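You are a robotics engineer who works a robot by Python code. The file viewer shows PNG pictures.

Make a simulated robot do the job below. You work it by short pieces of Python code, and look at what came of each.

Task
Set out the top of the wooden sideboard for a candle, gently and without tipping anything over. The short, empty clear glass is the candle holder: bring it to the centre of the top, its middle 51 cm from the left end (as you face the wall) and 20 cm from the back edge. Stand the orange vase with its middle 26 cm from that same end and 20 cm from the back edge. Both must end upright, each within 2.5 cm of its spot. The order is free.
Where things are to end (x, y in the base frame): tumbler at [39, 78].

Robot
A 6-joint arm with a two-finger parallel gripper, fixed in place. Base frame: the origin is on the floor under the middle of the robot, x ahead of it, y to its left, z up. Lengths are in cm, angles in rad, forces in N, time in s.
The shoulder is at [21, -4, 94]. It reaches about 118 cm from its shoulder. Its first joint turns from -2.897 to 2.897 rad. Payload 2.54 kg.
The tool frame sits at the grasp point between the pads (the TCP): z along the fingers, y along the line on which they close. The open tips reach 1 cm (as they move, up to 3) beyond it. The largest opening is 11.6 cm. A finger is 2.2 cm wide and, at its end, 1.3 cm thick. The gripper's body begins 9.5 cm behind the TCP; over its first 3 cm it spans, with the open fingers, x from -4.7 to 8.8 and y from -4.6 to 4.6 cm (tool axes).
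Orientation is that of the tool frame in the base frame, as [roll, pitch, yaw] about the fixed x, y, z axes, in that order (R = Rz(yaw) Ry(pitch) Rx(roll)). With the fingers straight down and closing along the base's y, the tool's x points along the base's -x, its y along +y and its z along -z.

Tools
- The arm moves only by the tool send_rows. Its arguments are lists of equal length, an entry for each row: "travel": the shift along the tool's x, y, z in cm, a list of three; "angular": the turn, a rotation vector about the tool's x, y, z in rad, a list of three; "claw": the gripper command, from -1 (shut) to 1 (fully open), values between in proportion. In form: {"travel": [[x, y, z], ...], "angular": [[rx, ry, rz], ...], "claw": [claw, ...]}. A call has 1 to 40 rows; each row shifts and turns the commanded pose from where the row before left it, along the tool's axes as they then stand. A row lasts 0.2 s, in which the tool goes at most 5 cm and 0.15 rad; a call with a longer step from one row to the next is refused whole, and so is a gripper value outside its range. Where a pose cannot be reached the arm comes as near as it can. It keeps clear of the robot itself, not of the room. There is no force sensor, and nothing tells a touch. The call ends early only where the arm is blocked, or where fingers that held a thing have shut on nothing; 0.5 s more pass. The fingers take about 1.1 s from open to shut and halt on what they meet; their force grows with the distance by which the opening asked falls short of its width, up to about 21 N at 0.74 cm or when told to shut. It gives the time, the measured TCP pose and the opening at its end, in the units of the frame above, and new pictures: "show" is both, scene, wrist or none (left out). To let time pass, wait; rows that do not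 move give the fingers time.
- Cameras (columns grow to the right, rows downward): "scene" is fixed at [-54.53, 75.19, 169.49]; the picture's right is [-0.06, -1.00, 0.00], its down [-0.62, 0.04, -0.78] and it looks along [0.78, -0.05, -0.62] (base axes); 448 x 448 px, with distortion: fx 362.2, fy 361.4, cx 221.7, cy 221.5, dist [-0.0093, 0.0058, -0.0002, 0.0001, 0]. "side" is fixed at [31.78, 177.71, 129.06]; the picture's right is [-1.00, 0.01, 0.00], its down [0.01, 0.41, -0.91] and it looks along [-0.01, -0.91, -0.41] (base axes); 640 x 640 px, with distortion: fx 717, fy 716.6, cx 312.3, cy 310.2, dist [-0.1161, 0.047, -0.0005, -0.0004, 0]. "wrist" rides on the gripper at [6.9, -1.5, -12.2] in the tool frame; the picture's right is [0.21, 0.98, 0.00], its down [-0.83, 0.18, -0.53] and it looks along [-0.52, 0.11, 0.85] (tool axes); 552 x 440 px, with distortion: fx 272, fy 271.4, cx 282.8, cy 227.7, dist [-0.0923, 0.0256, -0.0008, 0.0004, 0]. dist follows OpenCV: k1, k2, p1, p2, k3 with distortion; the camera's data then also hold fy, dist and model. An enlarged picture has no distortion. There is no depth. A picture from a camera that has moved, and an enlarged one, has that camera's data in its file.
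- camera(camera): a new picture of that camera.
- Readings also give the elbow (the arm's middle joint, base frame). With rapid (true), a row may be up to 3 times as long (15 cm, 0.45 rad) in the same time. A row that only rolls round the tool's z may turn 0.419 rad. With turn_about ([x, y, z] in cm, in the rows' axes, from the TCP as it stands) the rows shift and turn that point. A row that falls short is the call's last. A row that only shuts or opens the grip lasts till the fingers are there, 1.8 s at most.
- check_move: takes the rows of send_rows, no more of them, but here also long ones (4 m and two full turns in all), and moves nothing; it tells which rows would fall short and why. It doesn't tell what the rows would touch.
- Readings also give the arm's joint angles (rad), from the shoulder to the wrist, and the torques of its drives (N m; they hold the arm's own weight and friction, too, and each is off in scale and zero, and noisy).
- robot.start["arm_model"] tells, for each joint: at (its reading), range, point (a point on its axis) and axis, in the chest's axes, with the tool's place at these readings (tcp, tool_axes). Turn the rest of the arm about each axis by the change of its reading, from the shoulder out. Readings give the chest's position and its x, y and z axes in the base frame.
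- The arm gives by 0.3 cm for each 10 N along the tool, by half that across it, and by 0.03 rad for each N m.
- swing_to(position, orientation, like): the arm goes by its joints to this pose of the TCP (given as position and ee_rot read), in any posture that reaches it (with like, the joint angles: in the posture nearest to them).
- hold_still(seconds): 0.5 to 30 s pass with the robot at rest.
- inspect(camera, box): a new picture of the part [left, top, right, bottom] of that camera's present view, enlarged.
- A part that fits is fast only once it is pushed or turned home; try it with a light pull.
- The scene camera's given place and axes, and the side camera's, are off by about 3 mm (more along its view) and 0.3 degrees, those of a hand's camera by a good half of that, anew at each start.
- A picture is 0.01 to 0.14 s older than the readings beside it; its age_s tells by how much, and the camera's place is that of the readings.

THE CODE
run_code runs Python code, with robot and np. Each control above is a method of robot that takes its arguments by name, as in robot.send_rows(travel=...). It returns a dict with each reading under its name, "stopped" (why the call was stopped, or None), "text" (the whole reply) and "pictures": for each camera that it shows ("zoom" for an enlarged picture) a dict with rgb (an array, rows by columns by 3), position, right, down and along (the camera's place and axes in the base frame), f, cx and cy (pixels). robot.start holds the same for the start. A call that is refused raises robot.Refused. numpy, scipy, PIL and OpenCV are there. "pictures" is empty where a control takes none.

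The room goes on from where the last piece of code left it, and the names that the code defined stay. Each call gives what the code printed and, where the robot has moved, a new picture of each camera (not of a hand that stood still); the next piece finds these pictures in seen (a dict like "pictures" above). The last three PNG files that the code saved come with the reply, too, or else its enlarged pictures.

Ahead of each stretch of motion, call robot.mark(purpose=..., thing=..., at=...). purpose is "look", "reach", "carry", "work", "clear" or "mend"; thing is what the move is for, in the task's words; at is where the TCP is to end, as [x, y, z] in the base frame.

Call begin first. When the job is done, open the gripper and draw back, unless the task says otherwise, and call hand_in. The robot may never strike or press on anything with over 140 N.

Request:
begin()

```text
The code runs in /workdir/runs/start0.
time: 0.0
position: [-10.61, 38.32, 113.16]
ee_rot: [-3.141, -0.001, -3.141]
gripper_width: 11.6
joint angles: [-2.217, 0.075, 0.0, 1.588, 0.0, 1.571, 2.217]
joint torques: [-0.64, -18.48, 0.29, -17.76, 0.02, 0.05, -0.02]
elbow: [19.04, -1.54, 138.5]
chest position: [21.17, 0.15, 93.85]
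chest axes: [[1.0, -0.0002, -0.0002], [0.0002, 1.0, -0.0007], [0.0002, 0.0007, 1.0]]
at 0 s; pictures: scene, wrist, side
```

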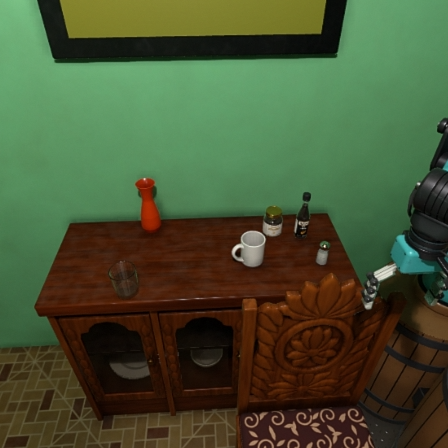

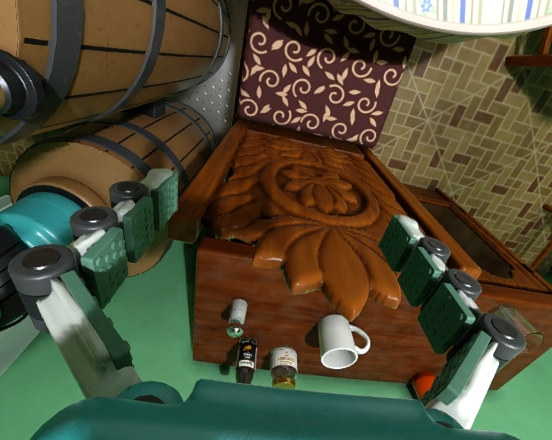

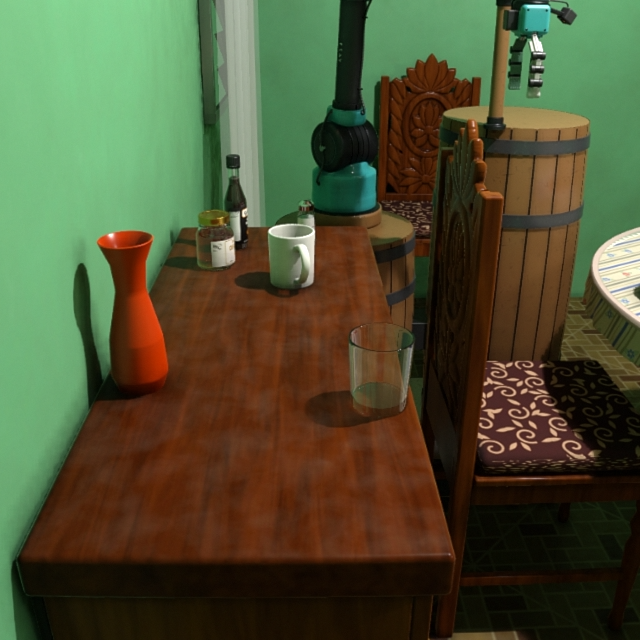

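```python
import json
s=robot.start
for k,v in s.items():
    if k=='pictures':
        for c,p in v.items(): print(c,{a:b for a,b in p.items() if a!='rgb'})
    else: print(k,v)
from PIL import Image
Z={}
Z['sc_g']=robot.inspect(camera='scene',box=[85,240,165,320])['pictures']['zoom']
Z['sc_v']=robot.inspect(camera='scene',box=[110,165,190,245])['pictures']['zoom']
Z['si_g']=robot.inspect(camera='side',box=[320,310,440,430])['pictures']['zoom']
for k,p in Z.items():
    print(k,p['rgb'].shape,{a:b for a,b in p.items() if a!='rgb'})
    Image.fromarray(p['rgb']).save(k+'.png')
```

```text
stopped None
text time: 0.0
position: [-10.61, 38.32, 113.16]
ee_rot: [-3.141, -0.001, -3.141]
gripper_width: 11.6
joint angles: [-2.217, 0.075, 0.0, 1.588, 0.0, 1.571, 2.217]
joint torques: [-0.64, -18.48, 0.29, -17.76, 0.02, 0.05, -0.02]
elbow: [19.04, -1.54, 138.5]
chest position: [21.17, 0.15, 93.85]
chest axes: [[1.0, -0.0002, -0.0002], [0.0002, 1.0, -0.0007], [0.0002, 0.0007, 1.0]]
time 0.0
position [-10.61, 38.32, 113.16]
ee_rot [-3.141, -0.001, -3.141]
gripper_width 11.6
joint angles [-2.217, 0.075, 0.0, 1.588, 0.0, 1.571, 2.217]
joint torques [-0.64, -18.48, 0.29, -17.76, 0.02, 0.05, -0.02]
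elbow [19.04, -1.54, 138.5]
chest position [21.17, 0.15, 93.85]
chest axes [[1.0, -0.0002, -0.0002], [0.0002, 1.0, -0.0007], [0.0002, 0.0007, 1.0]]
scene {'position': array([-54.53,  75.19, 169.49]), 'right': array([-0.0611, -0.9981,  0.    ]), 'down': array([-0.622 ,  0.0381, -0.7821]), 'along': array([ 0.7806, -0.0478, -0.6232]), 'f': 362.2, 'cx': 221.7, 'cy': 221.5, 'fy': 361.4, 'dist': array([-0.0093,  0.0058, -0.0002,  0.0001,  0.    ]), 'model': 'radial', 'age_s': 0.07}
wrist {'position': array([-17.47,  36.83, 125.33]), 'right': array([-0.2143,  0.9768, -0.0013]), 'down': array([0.8257, 0.182 , 0.5339]), 'along': array([ 0.5218,  0.1133, -0.8455]), 'f': 272.0, 'cx': 282.8, 'cy': 227.7, 'fy': 271.4, 'dist': array([-0.0923,  0.0256, -0.0008,  0.0004,  0.    ]), 'model': 'radial', 'age_s': 0.028}
side {'position': array([ 31.78, 177.71, 129.06]), 'right': array([-0.9999,  0.0126,  0.    ]), 'down': array([ 0.0051,  0.4058, -0.914 ]), 'along': array([-0.0115, -0.9139, -0.4058]), 'f': 717.0, 'cx': 312.3, 'cy': 310.2, 'fy': 716.6, 'dist': array([-0.1161,  0.047 , -0.0005, -0.0004,  0.    ]), 'model': 'radial', 'age_s': 0.034}
arm_model {'at': [-2.21727, 0.07487, 0.0, 1.58825, 0.0, 1.57062, 2.21727], 'range': [[-2.86234, 2.86234], [-0.90757, 1.46608], [0.0, 0.0], [0.48869, 2.9147], [-2.86234, 2.86234], [-2.00713, 2.00713], [-3.00197, 3.00197]], 'point': [[-0.02, -4.06, -15.93], [-0.02, -4.07, 0.07], [-0.63, -3.28, 13.39], [-2.04, -1.44, 44.47], [-25.82, 30.07, 43.8], [-31.84, 38.05, 43.8], [-31.84, 38.06, 37.3]], 'axis': [[0.0002, 0.0007, -1.0], [0.0, 0.0, 0.0], [0.0, 0.0, 0.0], [0.0, 0.0, 0.0], [-0.6024, 0.7982, 0.0004], [-0.7982, -0.6024, -0.0006], [0.0001, 0.0008, -1.0]], 'slides': [False, False, False, False, False, False, False], 'tcp': [-31.84, 38.07, 19.3], 'tool_axes':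 [[-1.0, 0.0001, -0.0001], [0.0001, 1.0, 0.0008], [0.0001, 0.0008, -1.0]]}
sc_g (448, 448, 3) {'position': array([-54.53,  75.19, 169.49]), 'right': array([-0.0611, -0.9981,  0.    ]), 'down': array([-0.622 ,  0.0381, -0.7821]), 'along': array([ 0.7806, -0.0478, -0.6232]), 'f': 2019.3, 'cx': 764.0, 'cy': -103.5, 'age_s': 0.07}
sc_v (448, 448, 3) {'position': array([-54.53,  75.19, 169.49]), 'right': array([-0.0611, -0.9981,  0.    ]), 'down': array([-0.622 ,  0.0381, -0.7821]), 'along': array([ 0.7806, -0.0478, -0.6232]), 'f': 2023.4, 'cx': 624.9, 'cy': 316.4, 'age_s': 0.07}
si_g (640, 640, 3) {'position': array([ 31.78, 177.71, 129.06]), 'right': array([-0.9999,  0.0126,  0.    ]), 'down': array([ 0.0051,  0.4058, -0.914 ]), 'along': array([-0.0115, -0.9139, -0.4058]), 'f': 3794.1, 'cx': -41.0, 'cy': 0.8, 'age_s': 0.034}
at 0 s; pictures: sc_g.png, sc_v.png, si_g.png
```

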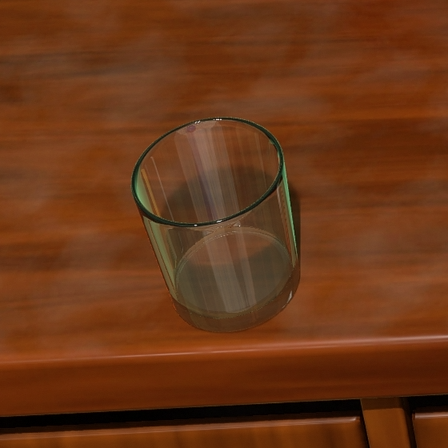

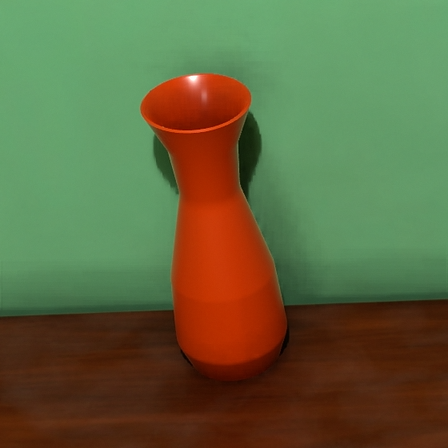

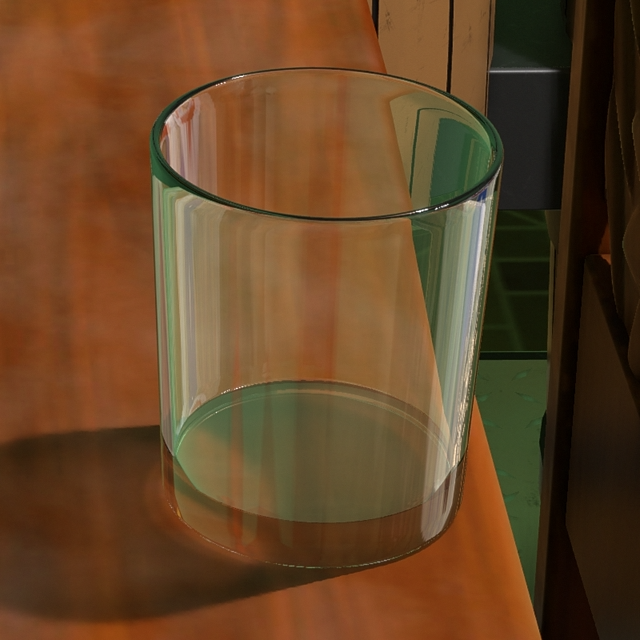

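```python
def zoom(k,cam,box):
    Z[k]=robot.inspect(camera=cam,box=box)['pictures']['zoom']
    Image.fromarray(Z[k]['rgb']).save(k+'.png')
zoom('si_v','side',[45,220,225,400])
zoom('sc_l','scene',[20,200,150,330])
zoom('sc_r','scene',[220,170,400,350])
```

```text
at 0 s; pictures: si_v.png, sc_l.png, sc_r.png
```

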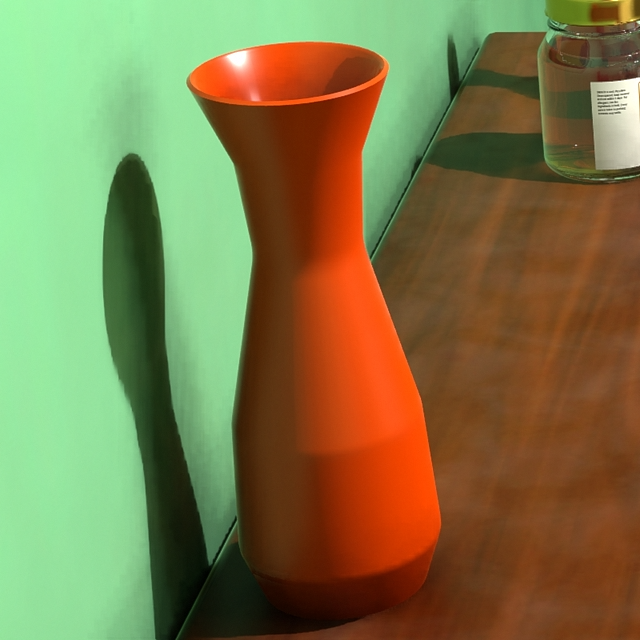

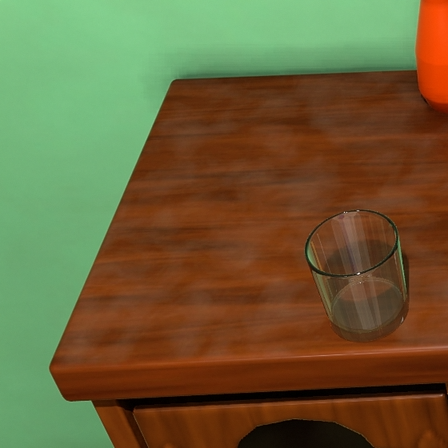

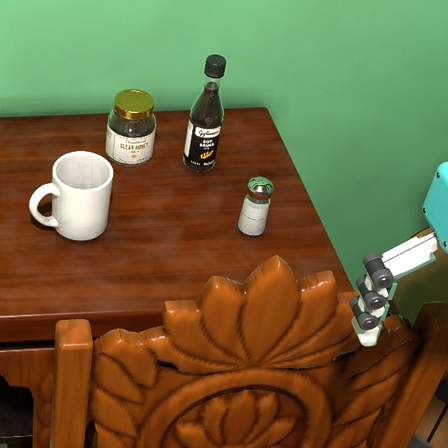

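```python
zoom('si_bl','side',[0,500,120,620])
zoom('si_fl','side',[380,500,500,620])
zoom('si_far','side',[160,120,400,360])
```

```text
at 0 s; pictures: si_bl.png, si_fl.png, si_far.png
```

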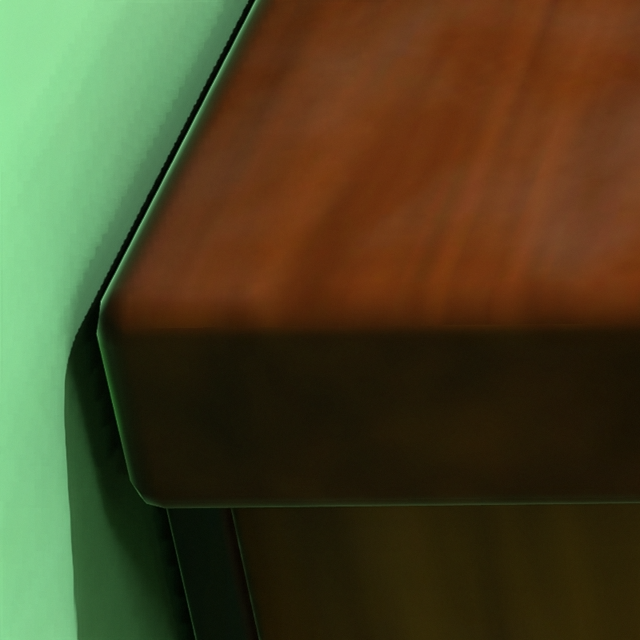

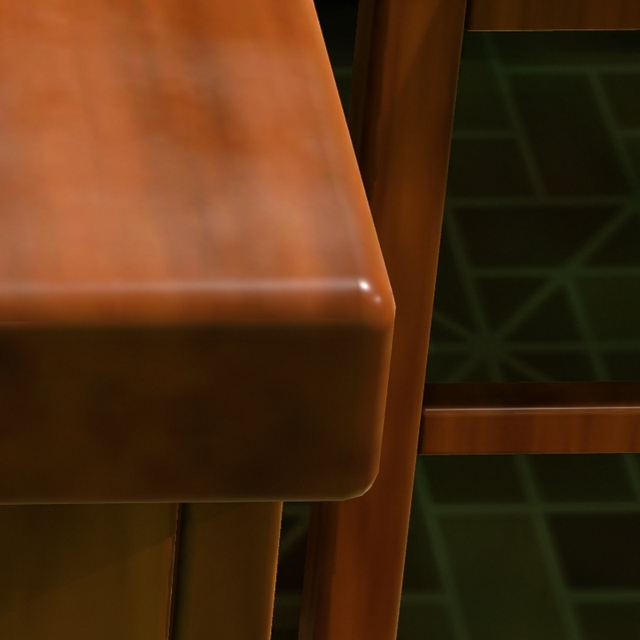

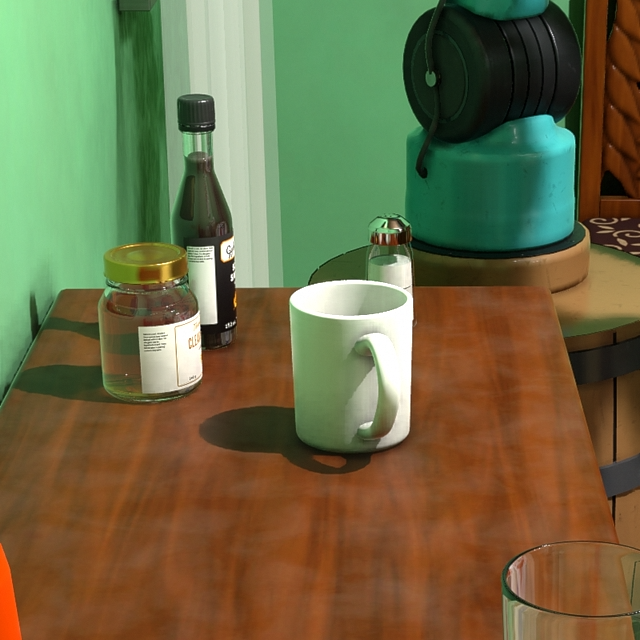

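```python
import cv2
from scipy.spatial.transform import Rotation as Rot
def ray(p,u,v):
    fy=p.get('fy',p['f'])
    if 'dist' in p:
        K=np.array([[p['f'],0,p['cx']],[0,fy,p['cy']],[0,0,1]])
        x,y=cv2.undistortPoints(np.array([[[u,v]]],float),K,np.array(p['dist']))[0,0]
    else:
        x,y=(u-p['cx'])/p['f'],(v-p['cy'])/fy
    d=np.array(p['along'])+x*np.array(p['right'])+y*np.array(p['down'])
    return np.array(p['position'],float),d/np.linalg.norm(d)
def tri(*rs):
    A=np.zeros((3,3));b=np.zeros(3)
    for o,d in rs:
        M=np.eye(3)-np.outer(d,d);A+=M;b+=M@o
    X=np.linalg.solve(A,b)
    return X.round(2),[round(np.linalg.norm(np.cross(X-o,d)),2) for o,d in rs]
def onz(r,z):
    o,d=r;return (o+d*(z-o[2])/d[2]).round(2)
def proj(p,X):
    X=np.atleast_2d(X)-np.array(p['position'])
    c=np.stack([X@p['right'],X@p['down'],X@p['along']],1)
    x,y=c[:,0]/c[:,2],c[:,1]/c[:,2]
    if 'dist' in p:
        k1,k2,p1,p2,k3=p['dist'];r=x*x+y*y;g=1+k1*r+k2*r*r+k3*r**3
        x,y=x*g+2*p1*x*y+p2*(r+2*x*x),y*g+p1*(r+2*y*y)+2*p2*x*y
    return np.stack([p['cx']+p['f']*x,p['cy']+p.get('fy',p['f'])*y],1)
P=s['pictures']
print('BL',tri(ray(Z['sc_l'],172,80),ray(Z['si_bl'],100,308)))
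print('FL',tri(ray(Z['sc_l'],50,366),ray(Z['si_fl'],395,305)))
print('BR',tri(ray(Z['sc_r'],267,107),ray(Z['si_far'],60,289)))
print('glass rim',tri(ray(Z['sc_g'],208.5,171.5),ray(Z['si_g'],327,143)))
print('glass bottom',tri(ray(Z['sc_g'],235,283),ray(Z['si_g'],313,487)))
print('vase rim',tri(ray(Z['sc_v'],196,103),ray(Z['si_v'],288,73.5)))
print('mug rim',tri(ray(Z['sc_r'],82,170),ray(Z['si_far'],351,299)))
print('soy',tri(ray(Z['sc_r'],216,60),ray(Z['si_far'],196,99)))
print('honey',tri(ray(Z['sc_r'],134,100),ray(Z['si_far'],146,252)))
print('salt',tri(ray(Z['sc_r'],261,183),ray(Z['si_far'],390,218)))
print('chair top',tri(ray(Z['sc_r'],277,255),ray(P['side'],471,121),ray(P['wrist'],352,321)))
print('chair post L',tri(ray(Z['sc_r'],72,330),ray(P['side'],493,195)))
print('mug handle',tri(ray(Z['sc_r'],31,205),ray(Z['si_far'],388,385)))
```

```text
BL (array([ 58.63, 127.45,  81.39]), [np.float64(0.2), np.float64(0.2)])
FL (array([ 17.93, 127.39,  81.51]), [np.float64(0.11), np.float64(0.11)])
BR (array([58.73, 25.57, 81.53]), [np.float64(0.16), np.float64(0.16)])
glass rim (array([ 22.33, 100.14,  90.94]), [np.float64(0.11), np.float64(0.11)])
glass bottom (array([ 22.34, 100.21,  81.91]), [np.float64(0.08), np.float64(0.08)])
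vase rim (array([ 53.36,  95.21, 101.77]), [np.float64(0.16), np.float64(0.16)])
mug rim (array([33.85, 59.52, 91.43]), [np.float64(0.08), np.float64(0.08)])
soy (array([ 45.26,  40.12, 100.42]), [np.float64(0.11), np.float64(0.11)])
honey (array([48.22, 50.12, 91.87]), [np.float64(0.13), np.float64(0.13)])
salt (array([31.15, 36.11, 90.39]), [np.float64(0.17), np.float64(0.17)])
chair top (array([  1.26,  47.08, 108.75]), [np.float64(0.46), np.float64(0.37), np.float64(0.47)])
chair post L (array([ 1.09, 65.21, 99.46]), [np.float64(0.08), np.float64(0.08)])
mug handle (array([31.42, 66.39, 87.91]), [np.float64(0.17), np.float64(0.17)])
at 0 s; pictures: none, as the robot has not moved
```

```python
zoom('si_h','side',[475,0,595,120])
zoom('sc_h','scene',[308,180,448,320])
zoom('wr0','wrist',[0,0,552,440])
```

```text
at 0 s; pictures: si_h.png, sc_h.png, wr0.png
```

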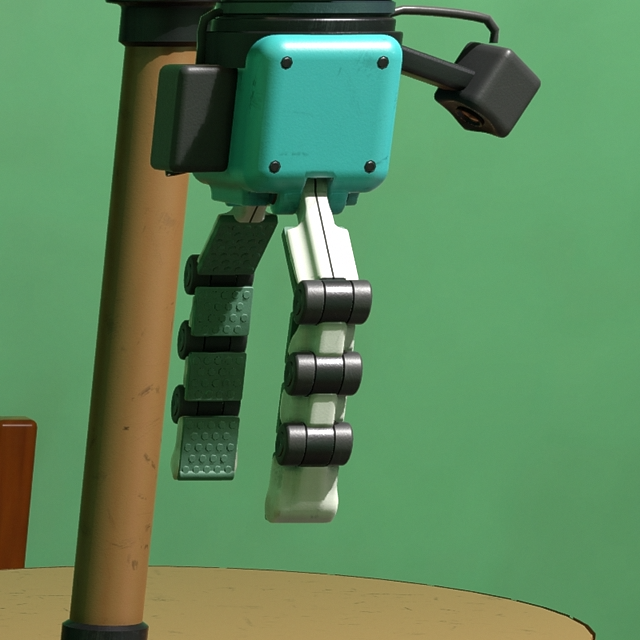

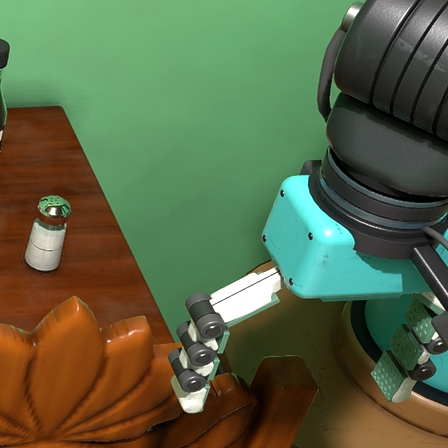

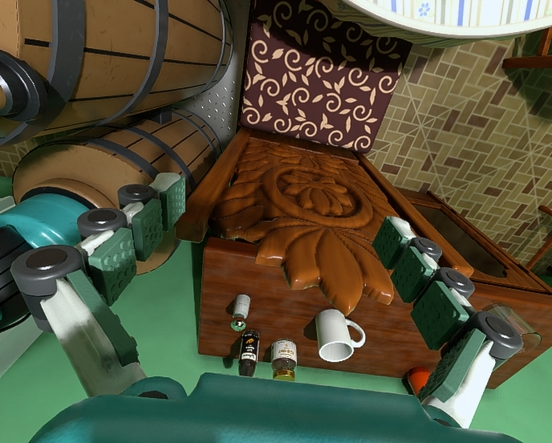

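```python
from scipy.optimize import least_squares
def prof(p,C,pairs):
    for (ul,vl),(ur,vr) in pairs:
        out=[]
        for u,v in ((ul,vl),(ur,vr)):
            o,d=ray(p,u,v); t=((np.array(C)-o[:2])@d[:2])/(d[:2]@d[:2]); X=o+t*d
            out.append(X)
        print('z',round((out[0][2]+out[1][2])/2,2),'diam',round(np.linalg.norm(out[0][:2]-out[1][:2]),2),'mid',((out[0]+out[1])/2).round(2))
print('vase side');prof(Z['si_v'],(53.36,95.21),[((187,82),(389,65)),((233,162),(362,150)),((252,255),(365,245)),((232,420),(423,403)),((238,540),(441,525)),((262,588),(426,580))])
print('vase scene');prof(Z['sc_v'],(53.36,95.21),[((140,108),(252,97)),((168,152),(238,144)),((179,196),(241,189)),((172,282),(275,265)),((177,337),(287,320))])
print('glass');prof(Z['si_g'],(22.33,100.17),[((150,140),(504,150)),((163,480),(465,495))])
prof(Z['sc_g'],(22.33,100.17),[((133,190),(284,155)),((172,298),(299,268))])
# finger tips
print('near tip', tri(ray(Z['si_h'],300,520),ray(Z['sc_h'],194,408)))
R0=Rot.from_euler('xyz',s['ee_rot']).as_matrix();p0=np.array(s['position'])
for y in (5.8,7.1,-5.8):
  for x in (-1.1,1.1):
    X=p0+R0@np.array([x,y,1.0]);print(x,y,proj(Z['si_h'],X).round(),proj(Z['sc_h'],X).round(),proj(Z['wr0'],X).round())
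def Rtool(az,th):
    az,th=np.radians(az),np.radians(th)
    h=np.array([np.cos(az),np.sin(az),0]);up=np.array([0,0,1.])
    z=h*np.sin(th)-up*np.cos(th);x=h*np.cos(th)+up*np.sin(th)
    return np.stack([x,np.cross(z,x),z],1)
def rows(p,R,poses):
    T=[];A=[]
    for q,Q in poses:
        T.append((R.T@(np.array(q)-p)).tolist());A.append(Rot.from_matrix(R.T@Q).as_rotvec().tolist());p,R=np.array(q,float),Q
    return T,A
poses=[((0,55,120),Rtool(150,12)),((21,88,104),Rtool(92,42)),((22.3,100.2,87.5),Rtool(90,42)),((22.3,100.2,92),Rtool(90,42)),((39,77.5,87.5),Rtool(60,35)),((35,75,102),Rtool(55,45)),((46,88,100),Rtool(45,65)),((53.4,95.2,96),Rtool(45,65)),((38.7,102,96),Rtool(70,65))]
T,A=rows(p0,R0,poses)
print(robot.check_move(travel=T,angular=A,claw=[1]*len(T)))
```

```text
vase side
z 101.96 diam 6.8 mid [ 53.37  95.35 101.96]
z 98.9 diam 4.41 mid [53.4  95.28 98.9 ]
z 95.33 diam 3.93 mid [53.39 95.26 95.33]
z 88.96 diam 6.83 mid [53.31 95.34 88.96]
z 83.93 diam 7.4 mid [53.35 95.37 83.93]
z 81.68 diam 6.02 mid [53.42 95.34 81.68]
vase scene
z 101.69 diam 6.84 mid [ 53.25  95.21 101.69]
z 98.27 diam 4.36 mid [53.31 95.23 98.27]
z 94.84 diam 3.92 mid [53.32 95.23 94.84]
z 88.35 diam 6.78 mid [53.26 95.16 88.35]
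z 83.7 diam 7.38 mid [53.24 95.15 83.7 ]
glass
z 91.08 diam 8.01 mid [ 22.46 100.36  91.08]
z 82.03 diam 7.13 mid [ 22.41 100.32  82.03]
z 90.92 diam 7.91 mid [ 22.15 100.11  90.92]
z 81.99 diam 7.01 mid [ 22.18 100.14  81.99]
near tip (array([-11.03,  43.41, 112.02]), [np.float64(0.36), np.float64(0.36)])
-1.1 5.8 [[271. 526.]] [[176. 382.]] [[367. 242.]]
1.1 5.8 [[332. 526.]] [[189. 410.]] [[381. 212.]]
-1.1 7.1 [[282. 531.]] [[155. 383.]] [[386. 245.]]
1.1 7.1 [[343. 530.]] [[168. 411.]] [[401. 216.]]
-1.1 -5.8 [[185. 487.]] [[355. 373.]] [[184. 207.]]
1.1 -5.8 [[241. 487.]] [[373. 401.]] [[184. 172.]]
{'stopped': None, 'text': 'would fall short: row 2, 3, 4, 5, 6, 7, 8, 9 (row 2: joint 6 at its end (1 is at the shoulder); short by 2.2 cm and 0.07 rad; another posture of the arm reaches the last pose)', 'would fall short': 'row 2, 3, 4, 5, 6, 7, 8, 9 (row 2: joint 6 at its end (1 is at the shoulder); short by 2.2 cm and 0.07 rad; another posture of the arm reaches the last pose)', 'pictures': {}}
at 0 s; pictures: scene, wrist, side
```

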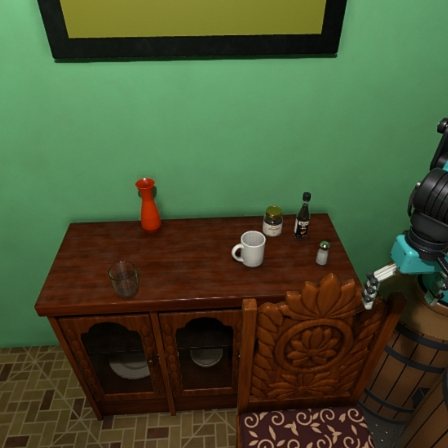

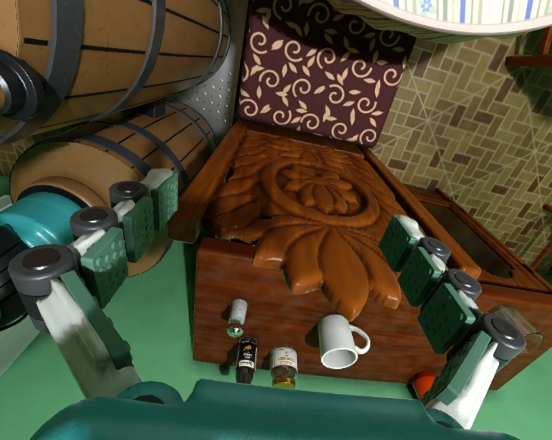

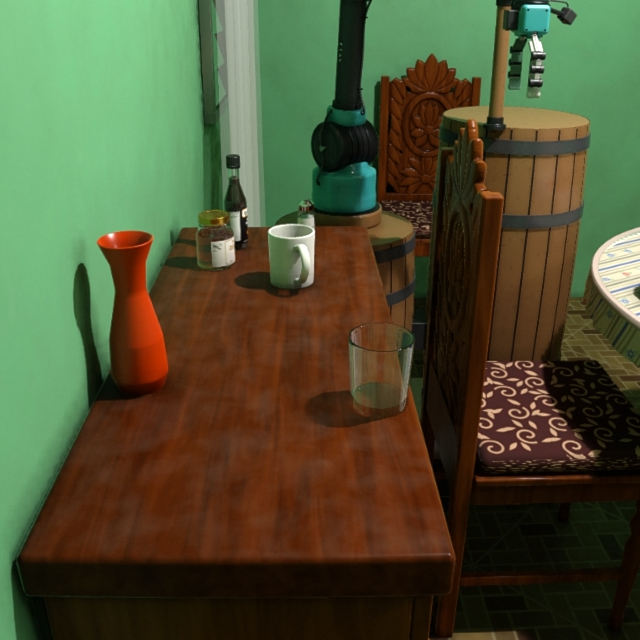

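```python
zoom('wr1','wrist',[180,230,400,405])
zoom('sc_h2','scene',[355,250,448,343])
zoom('sc_r2','scene',[225,180,345,300])
```

```text
at 0 s; pictures: wr1.png, sc_h2.png, sc_r2.png
```

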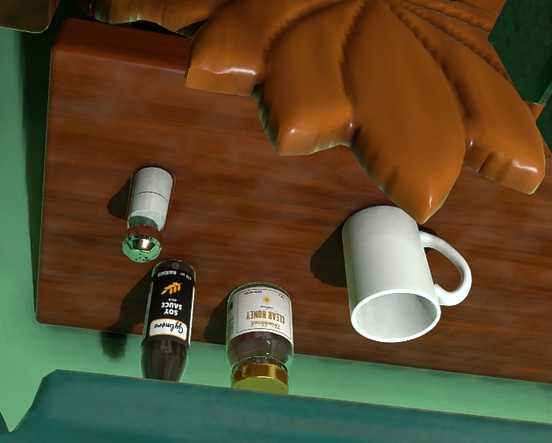

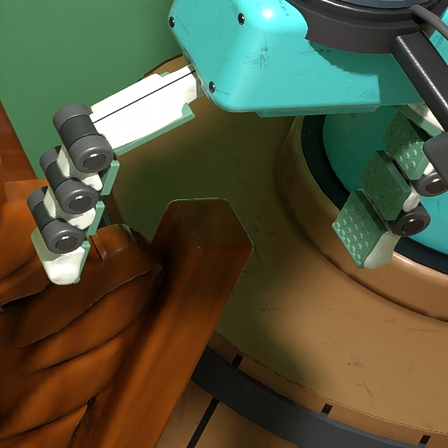

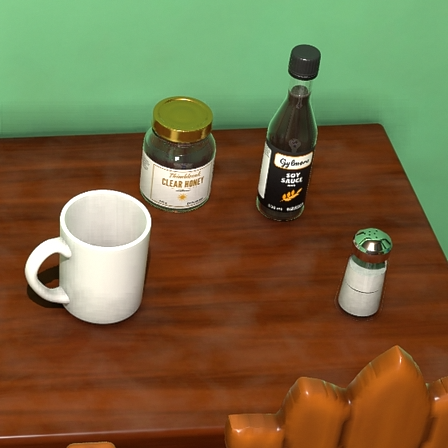

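```python
print('mug',tri(ray(Z['wr1'],395,315),ray(Z['si_far'],351,299)),tri(ray(Z['sc_r2'],106,219),ray(Z['si_far'],351,299)))
print('salt',tri(ray(Z['wr1'],141,249),ray(Z['si_far'],390,218)),tri(ray(Z['sc_r2'],373,238),ray(Z['si_far'],390,218)))
print('BR',tri(ray(Z['wr1'],36,322),ray(Z['si_far'],60,289)),tri(ray(Z['sc_r2'],382,123),ray(Z['si_far'],60,289)))
print('FR',onz(ray(Z['wr1'],52,48),81.4))
print('chair',tri(ray(Z['wr1'],423,224),ray(P['side'],471,121)),tri(ray(Z['sc_r2'],398,346),ray(P['side'],471,121)))
for y in (5.8,7.1,-5.8):
  for x in (-1.1,1.1):
    X=p0+R0@np.array([x,y,1.0]);print(x,y,proj(Z['sc_h2'],X).round())
def Rt(az,th): return Rtool(az,th)@np.diag([-1,-1,1.])
poses=[((0,55,120),Rt(40,15)),((21,88,104),Rt(85,40)),((22.3,100.5,88.5),Rt(85,40)),((22.3,100.5,92),Rt(85,40)),((38,77.5,88.5),Rt(20,40)),((30,75,100),Rt(20,40)),((44,89,102),Rt(40,58)),((52.4,95.2,97),Rt(40,58)),((52.4,95.2,99),Rt(40,58)),((38,102,99),Rt(60,58)),((34,95,103),Rt(60,58))]
T,A=rows(p0,R0,poses)
print(robot.check_move(travel=T,angular=A,claw=[1]*len(T))['text'])
SH=np.array([21.15,-3.92,93.92])
for q,Q in poses:
    W=np.array(q)-24.5*Q[:,2];print(np.round(W,1),round(np.linalg.norm(W-SH),1))
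```

```text
mug (array([33.8 , 60.55, 91.71]), [np.float64(0.13), np.float64(0.13)]) (array([33.83, 59.39, 91.36]), [np.float64(0.11), np.float64(0.11)])
salt (array([31.12, 37.25, 90.64]), [np.float64(0.23), np.float64(0.23)]) (array([31.13, 36.14, 90.37]), [np.float64(0.2), np.float64(0.2)])
BR (array([58.52, 27.13, 82.12]), [np.float64(0.04), np.float64(0.04)]) (array([58.73, 25.61, 81.56]), [np.float64(0.15), np.float64(0.15)])
FR [18.54 26.86 81.4 ]
chair (array([  1.64,  47.67, 108.59]), [np.float64(0.14), np.float64(0.14)]) (array([  1.34,  46.49, 108.41]), [np.float64(0.13), np.float64(0.13)])
-1.1 5.8 [[ 38. 238.]]
1.1 5.8 [[ 58. 281.]]
-1.1 7.1 [[  8. 240.]]
1.1 7.1 [[ 27. 282.]]
-1.1 -5.8 [[308. 224.]]
1.1 -5.8 [[335. 266.]]
every row is in reach
[ -4.9  50.9 143.7] 78.5
[ 19.6  72.3 122.8] 81.5
[ 20.9  84.8 107.3] 89.7
[ 20.9  84.8 110.8] 90.3
[ 23.2  72.1 107.3] 77.2
[ 15.2  69.6 118.8] 77.8
[ 28.1  75.6 115. ] 82.6
[ 36.5  81.8 110. ] 88.6
[ 36.5  81.8 112. ] 89.0
[ 27.6  84.  112. ] 90.0
[ 23.6  77.  116. ] 83.9
at 0 s; pictures: scene, wrist, side
```

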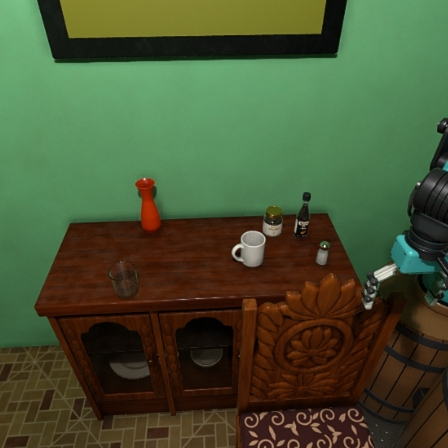

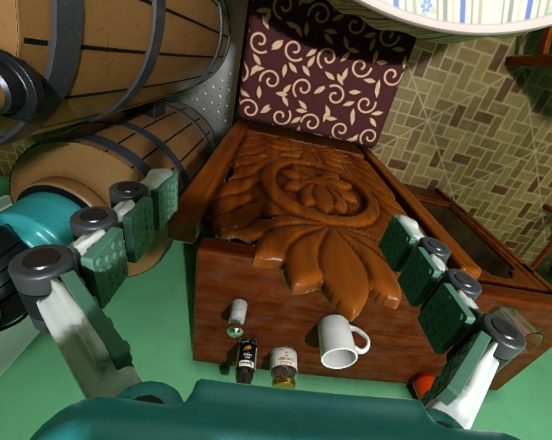

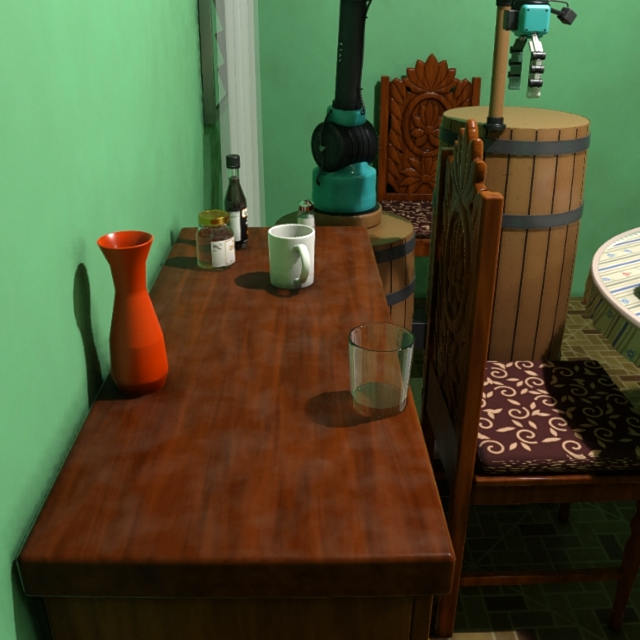

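```python
from scipy.special import comb
from scipy.spatial.transform import Slerp
cur={'p':p0.copy(),'R':R0.copy(),'c':1.0}
def bez(C,t):
    C=np.array(C,float);n=len(C)-1
    return sum(comb(n,i)*(1-t)**(n-i)*t**i*C[i] for i in range(n+1))
def sm(t,a=0,b=1):
    t=np.clip((t-a)/(b-a),0,1);return t*t*(3-2*t)
def sample(fn,v=4.0,w=0.12,ramp=3):
    ts=np.linspace(0,1,401);ps=[fn(t) for t in ts]
    d=[max(np.linalg.norm(b[0]-a[0])/v,Rot.from_matrix(a[1].T@b[1]).magnitude()/w,1e-6) for a,b in zip(ps,ps[1:])]
    S=np.r_[0,np.cumsum(d)];n=1
    while True:
        k=np.arange(n);g=np.minimum(1,np.minimum(k+0.6,n-k-0.4)/ramp)
        if g.sum()>=S[-1]:break
        n+=1
    tt=np.interp(np.cumsum(g)/g.sum()*S[-1],S,ts)
    return [fn(t) for t in tt],tt
def go(poses,claw=None,show='none'):
    T,A=rows(cur['p'],cur['R'],poses)
    c=[cur['c']]*len(T) if claw is None else ([float(claw)]*len(T) if np.isscalar(claw) else [float(x) for x in claw])
    ck=robot.check_move(travel=T,angular=A,claw=c)['text']
    assert 'every row' in ck,ck
    r=robot.send_rows(travel=T,angular=A,claw=c,show=show)
    print(r['stopped'],r['text']);print('aim',np.round(poses[-1][0],2),Rot.from_matrix(poses[-1][1]).as_euler('xyz').round(3))
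    assert r['stopped'] is None
    cur.update(p=np.array(poses[-1][0],float),R=poses[-1][1],c=c[-1])
    return r
def sl(Ra,Rb):
    f=Slerp([0,1],Rot.from_matrix([Ra,Rb]));return lambda t:f(float(np.clip(t,0,1))).as_matrix()
G=np.array([22.3,101.3,88.0]);Rg=Rt(85,40)
pre=G-11*Rg[:,2]
C=[p0,(-6,46,122),(17,66,121),pre-14*Rg[:,2],pre]
f=sl(R0,Rg)
poses,tt=sample(lambda t:(bez(C,t),f(t/0.92)),v=4.5,w=0.13)
pts=np.array([[0,7,1],[0,-7,1],[8.5,-1.5,-12],[0,8,-6],[0,-8,-6]])
for q,Q in poses:
    X=q+pts@Q.T
    m=(X[:,0]>-4)&(X[:,0]<8)&(X[:,1]<72)
    print(q.round(1),X[m,2].min().round(1) if m.any() else '')
    assert not m.any() or X[m,2].min()>112
robot.mark(purpose='reach',thing='short clear glass',at=(G-1.2*Rg[:,2]).round(1).tolist())
r=go(poses)
```

```text
[-10.3  38.8 113.6] 
[ -9.4  40.1 114.8] 
[ -7.3  42.6 116.4] 
[ -4.7  45.8 117.5] 116.0
[ -1.9  49.  118.1] 116.4
[  0.8  52.3 118.3] 116.5
[  3.5  55.6 118.1] 116.3
[  6.1  59.  117.6] 117.6
[  8.5  62.4 116.8] 116.8
[ 10.8  65.9 115.8] 115.8
[ 12.9  69.3 114.4] 120.9
[ 14.9  72.8 112.9] 
[ 16.6  76.3 111. ] 
[ 18.1  79.7 109. ] 
[ 19.3  83.1 106.7] 
[ 20.3  86.4 104.1] 
[ 21.   89.6 101.3] 
[21.5 92.2 98.8] 
[21.6 93.7 97.1] 
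[21.7 94.3 96.4] 
None time: 5.0
position: [21.59, 94.18, 96.56]
ee_rot: [-3.137, 0.695, -1.658]
gripper_width: 11.6
joint angles: [-1.583, 0.852, 0.0, 1.768, -0.089, 0.878, 0.134]
joint torques: [-0.36, -40.37, -0.02, -18.41, -0.36, -1.12, 0.02]
elbow: [20.22, 29.68, 123.3]
joints allow a turn about the tool's z of: [2.793, -3.142]
chest position: [21.1, 0.24, 93.87]
chest axes: [[1.0, 0.0, -0.0004], [0.0, 1.0, -0.0022], [0.0004, 0.0022, 1.0]]
aim [21.68 94.26 96.43] [-3.142  0.698 -1.658]
at 5 s; pictures: scene, wrist, side
```

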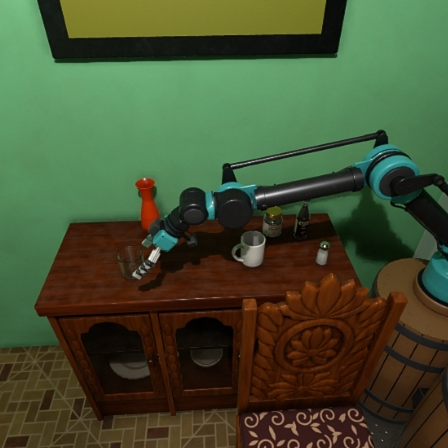

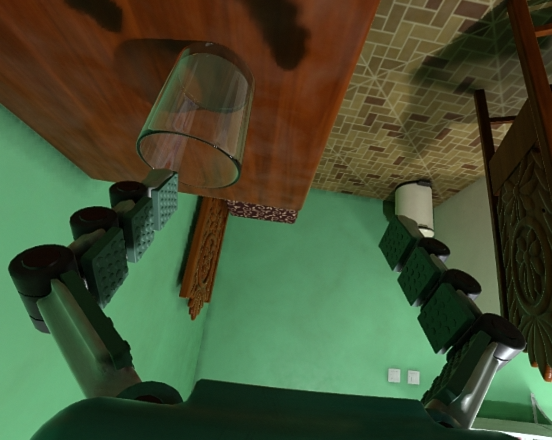

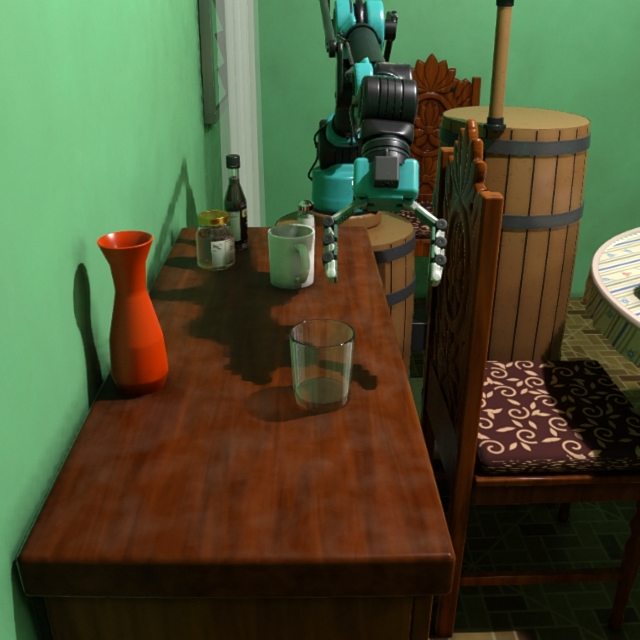

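```python
S1=dict(seen)
zoom('si_g2','side',[262,305,382,425])
zoom('wr_g2','wrist',[90,25,320,215])
zoom('sc_g2','scene',[95,225,175,305])
```

```text
at 5 s; pictures: si_g2.png, wr_g2.png, sc_g2.png
```

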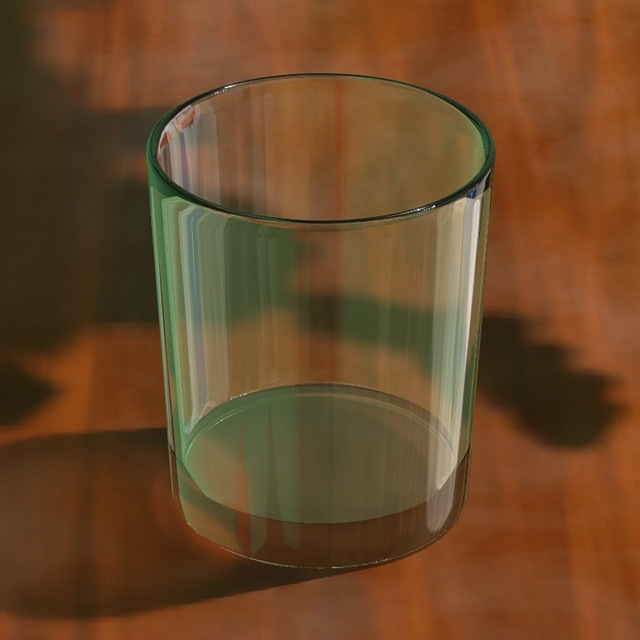

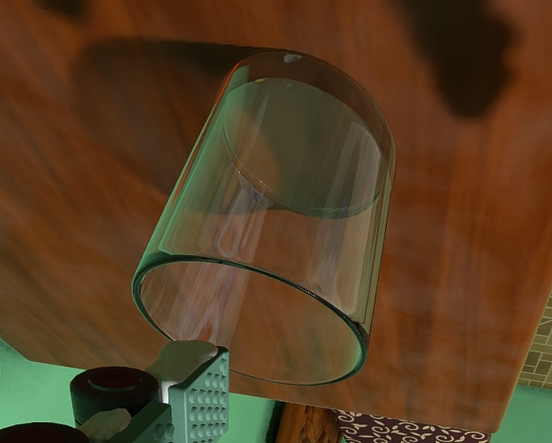

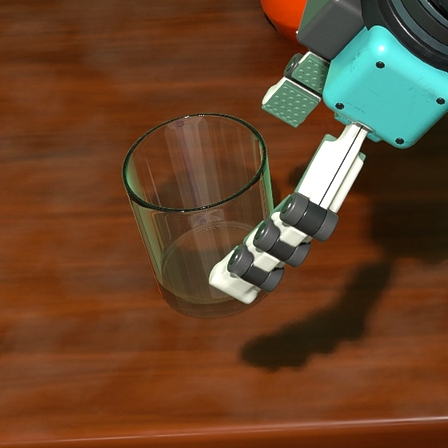

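```python
def fitcirc(obs,x0):
    def res(x):
        a=np.linspace(0,2*np.pi,2000);X=np.c_[x[0]+x[3]*np.cos(a),x[1]+x[3]*np.sin(a),np.full_like(a,x[2])]
        o=[]
        for p,pts in obs:
            uv=proj(p,X).astype(np.float32)
            o+=[cv2.pointPolygonTest(uv,(float(u),float(v)),True) for u,v in pts]
        return o
    q=least_squares(res,x0,diff_step=1e-4);return q.x.round(2),np.round(q.fun,1)
sg=(Z['si_g2'],[(146,150),(495,150),(321,73),(321,224)])
wg=(Z['wr_g2'],[(132,290),(185,255),(250,266),(310,293),(369,348),(310,386),(260,380),(160,335)])
print(fitcirc([sg,wg],[29.5,100,91,4]))
print(tri(ray(Z['si_g2'],320.5,148),ray(Z['sc_g2'],195.5,163)))
print('corners by wrist/side',tri(ray(S1['wrist'],92,179),ray(Z['si_bl'],100,308)),tri(ray(S1['wrist'],302,210),ray(Z['si_fl'],395,305)))
pm=np.array(r['position']);Rm=Rot.from_euler('xyz',r['ee_rot']).as_matrix()
for y in (5.8,-5.8):
  for x in (-1.1,1.1):
    X=pm+Rm@np.array([x,y,1.0]);print(x,y,X.round(1),proj(Z['sc_g2'],X).round(),proj(S1['side'],X).round(1),proj(Z['wr_g2'],X).round())
```

```text
(array([29.44, 99.56, 91.33,  3.98]), array([ -7. ,   7.5,  -2.7,   3.7,  10.1,   1.4,  -0.5,  -1.4, -11.3,
        -2.6,  -1.1,   1.1]))
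(array([29.48, 98.84, 90.88]), [np.float64(0.15), np.float64(0.15)])
corners by wrist/side (array([ 58.23, 128.21,  82.14]), [np.float64(0.19), np.float64(0.19)]) (array([ 17.64, 127.72,  81.79]), [np.float64(0.29), np.float64(0.29)])
-1.1 5.8 [15.9 96.2 96.5] [[195. 266.]] [[432.6 282.7]] [[651. 504.]]
1.1 5.8 [15.8 94.5 95.1] [[234. 286.]] [[430.8 288.1]] [[684. 436.]]
-1.1 -5.8 [27.5 95.1 96.5] [[244. 107.]] [[338.5 279.6]] [[224. 425.]]
1.1 -5.8 [27.4 93.5 95.1] [[279. 127.]] [[338.9 285.1]] [[224. 344.]]
at 5 s; pictures: none, as the robot has not moved
```

```python
def fitr(obs,x0,rad):
    def res(x):
        a=np.linspace(0,2*np.pi,2000);X=np.c_[x[0]+rad*np.cos(a),x[1]+rad*np.sin(a),np.full_like(a,x[2])]
        o=[]
        for p,pts in obs:
            uv=proj(p,X).astype(np.float32)
            o+=[cv2.pointPolygonTest(uv,(float(u),float(v)),True) for u,v in pts]
        return o
    q=least_squares(res,x0,diff_step=1e-4);return q.x.round(2),np.round(q.fun,1)
for rad in (3.9,3.95,4.0):
    print(rad,fitr([wg],[29.5,100,91],rad),fitr([sg],[29.5,100,91],rad))
zoom('si_h2','side',[310,150,460,300])
for y in (5.8,-5.8):
  for x in (-1.1,1.1):
    X=pm+Rm@np.array([x,y,1.0]);print(x,y,proj(Z['si_h2'],X).round())
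```

```text
3.9 (array([28.85, 99.02, 91.7 ]), array([ 1.2, -1.6, -0.1,  2. , -0.9,  0.9,  0.1, -1.7])) (array([ 29.64, 100.97,  92.09]), array([-0.1, -0.1,  0.3,  0.3]))
3.95 (array([28.93, 99.25, 91.57]), array([ 1.2, -1.6, -0.1,  2. , -0.9,  0.9,  0.1, -1.7])) (array([29.62, 99.99, 91.62]), array([-0.1, -0.1,  0.3,  0.3]))
4.0 (array([29.02, 99.48, 91.45]), array([ 1.2, -1.6, -0.1,  2. , -0.9,  0.9,  0.1, -1.7])) (array([29.59, 99.  , 91.14]), array([-0.1, -0.1,  0.3,  0.3]))
-1.1 5.8 [[519. 567.]]
1.1 5.8 [[511. 590.]]
-1.1 -5.8 [[120. 554.]]
1.1 -5.8 [[122. 577.]]
at 5 s; pictures: si_h2.png
```

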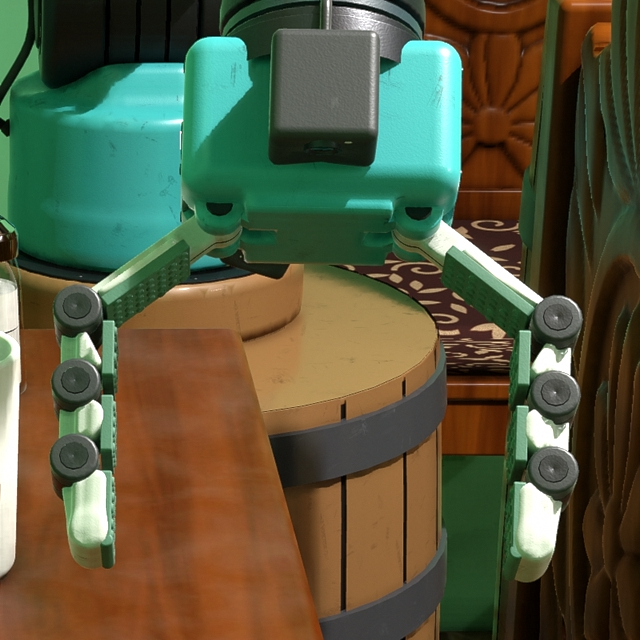

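```python
G=np.array([29.2,99.5,87.8]);Rg=Rt(72,40);z=Rg[:,2]
g=G-1.2*z
C=[cur['p'],G-12.5*z,G-11*z,G-8*z,g]
f=sl(cur['R'],Rg)
poses,tt=sample(lambda t:(bez(C,t),f(1-(1-min(t/0.6,1))**2)),v=2.2,w=0.08,ramp=2.5)
fp=np.array([[x,y,zz] for x in(-1.1,0,1.1) for y in(-7.1,-5.8,5.8,7.1) for zz in np.linspace(-6,1,8)])
for q,Q in poses:
    X=q+fp@Q.T
    d=np.hypot(np.maximum(0,np.linalg.norm(X[:,:2]-G[:2],axis=1)-4),np.maximum(0,X[:,2]-91.4)).min()
    print(q.round(1),round(d,2));assert d>1.3
robot.mark(purpose='reach',thing='short clear glass',at=g.round(1).tolist())
r=go(poses)
zoom('si_g3','side',[240,260,410,430])
zoom('sc_g3','scene',[95,220,185,310])
```

```text
[22.1 94.1 96.5] 4.34
[23.2 93.6 96.7] 4.84
[24.9 93.  96.7] 5.57
[26.4 93.1 96. ] 5.58
[27.3 94.1 94.6] 4.35
[27.8 95.3 93.1] 2.97
[28.2 96.5 91.6] 2.04
[28.6 97.7 90.1] 1.81
[28.9 98.5 89.1] 1.8
[29.  98.8 88.7] 1.8
None time: 7.5
position: [28.92, 98.55, 88.79]
ee_rot: [3.137, 0.699, -1.887]
gripper_width: 11.6
joint angles: [-1.538, 1.054, 0.0, 1.778, -0.225, 0.901, 0.36]
joint torques: [-0.06, -44.33, 0.2, -18.09, -0.33, -1.25, -0.15]
elbow: [22.31, 34.63, 116.12]
joints allow a turn about the tool's z of: [2.618, -3.316]
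chest position: [21.1, 0.26, 93.87]
chest axes: [[1.0, 0.0, -0.0005], [0.0, 1.0, -0.0025], [0.0005, 0.0025, 1.0]]
aim [28.96 98.77 88.72] [ 3.142  0.698 -1.885]
at 7 s; pictures: scene, wrist, side, si_g3.png, sc_g3.png
```

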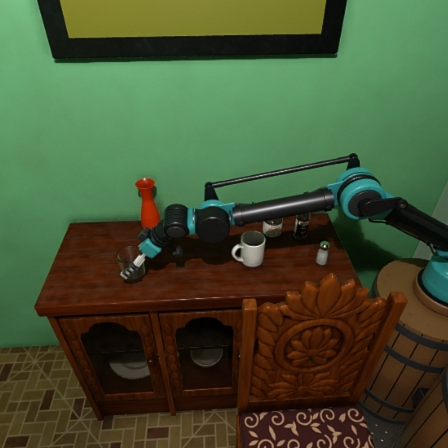

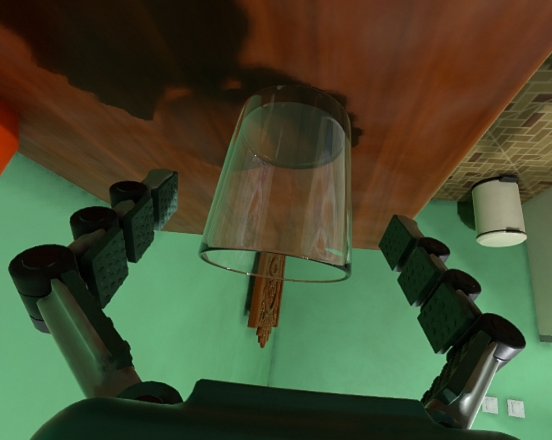

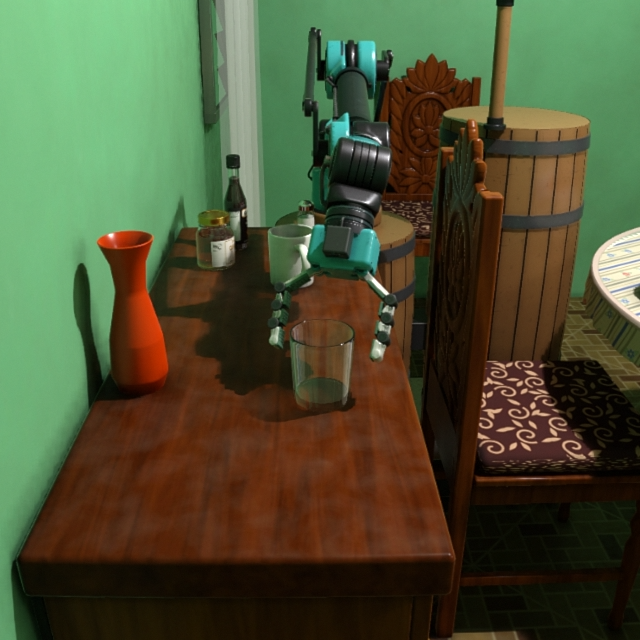

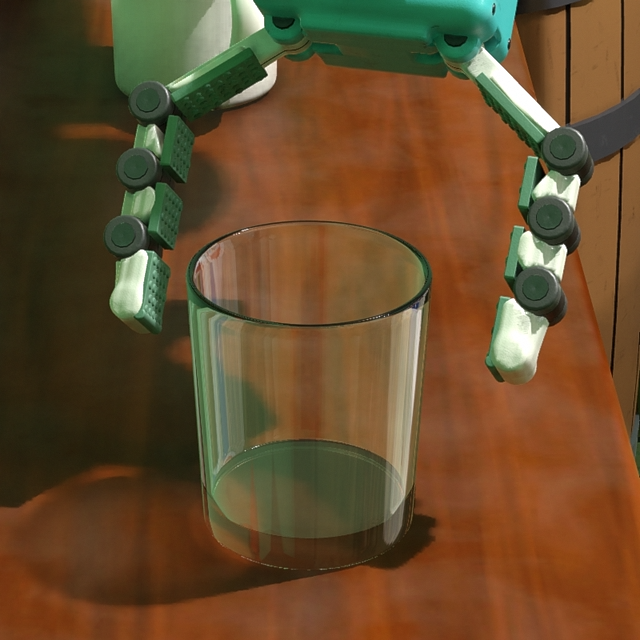

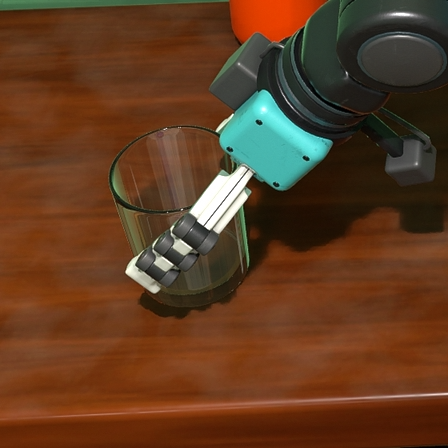

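```python
cl=lambda w:2*w/11.6-1
r=go([(cur['p'],cur['R'])],claw=cl(6.6))
rg=r
zoom('si_g4','side',[240,260,410,430])
zoom('sc_g4','scene',[95,220,185,310])
zoom('wr_g4','wrist',[130,70,420,310])
```

```text
None time: 8.6
position: [28.83, 98.51, 88.86]
ee_rot: [-3.138, 0.698, -1.883]
gripper_width: 7.59
joint angles: [-1.538, 1.056, 0.0, 1.775, -0.232, 0.902, 0.36]
joint torques: [-0.79, -42.88, 0.07, -17.34, -0.3, -0.59, 0.02]
elbow: [21.95, 34.72, 115.81]
joints allow a turn about the tool's z of: [2.618, -3.316]
chest position: [21.1, 0.25, 93.87]
chest axes: [[1.0, 0.0, -0.0004], [0.0, 1.0, -0.0024], [0.0004, 0.0024, 1.0]]
aim [28.96 98.77 88.72] [ 3.142  0.698 -1.885]
at 9 s; pictures: scene, wrist, side, si_g4.png, sc_g4.png, wr_g4.png
```

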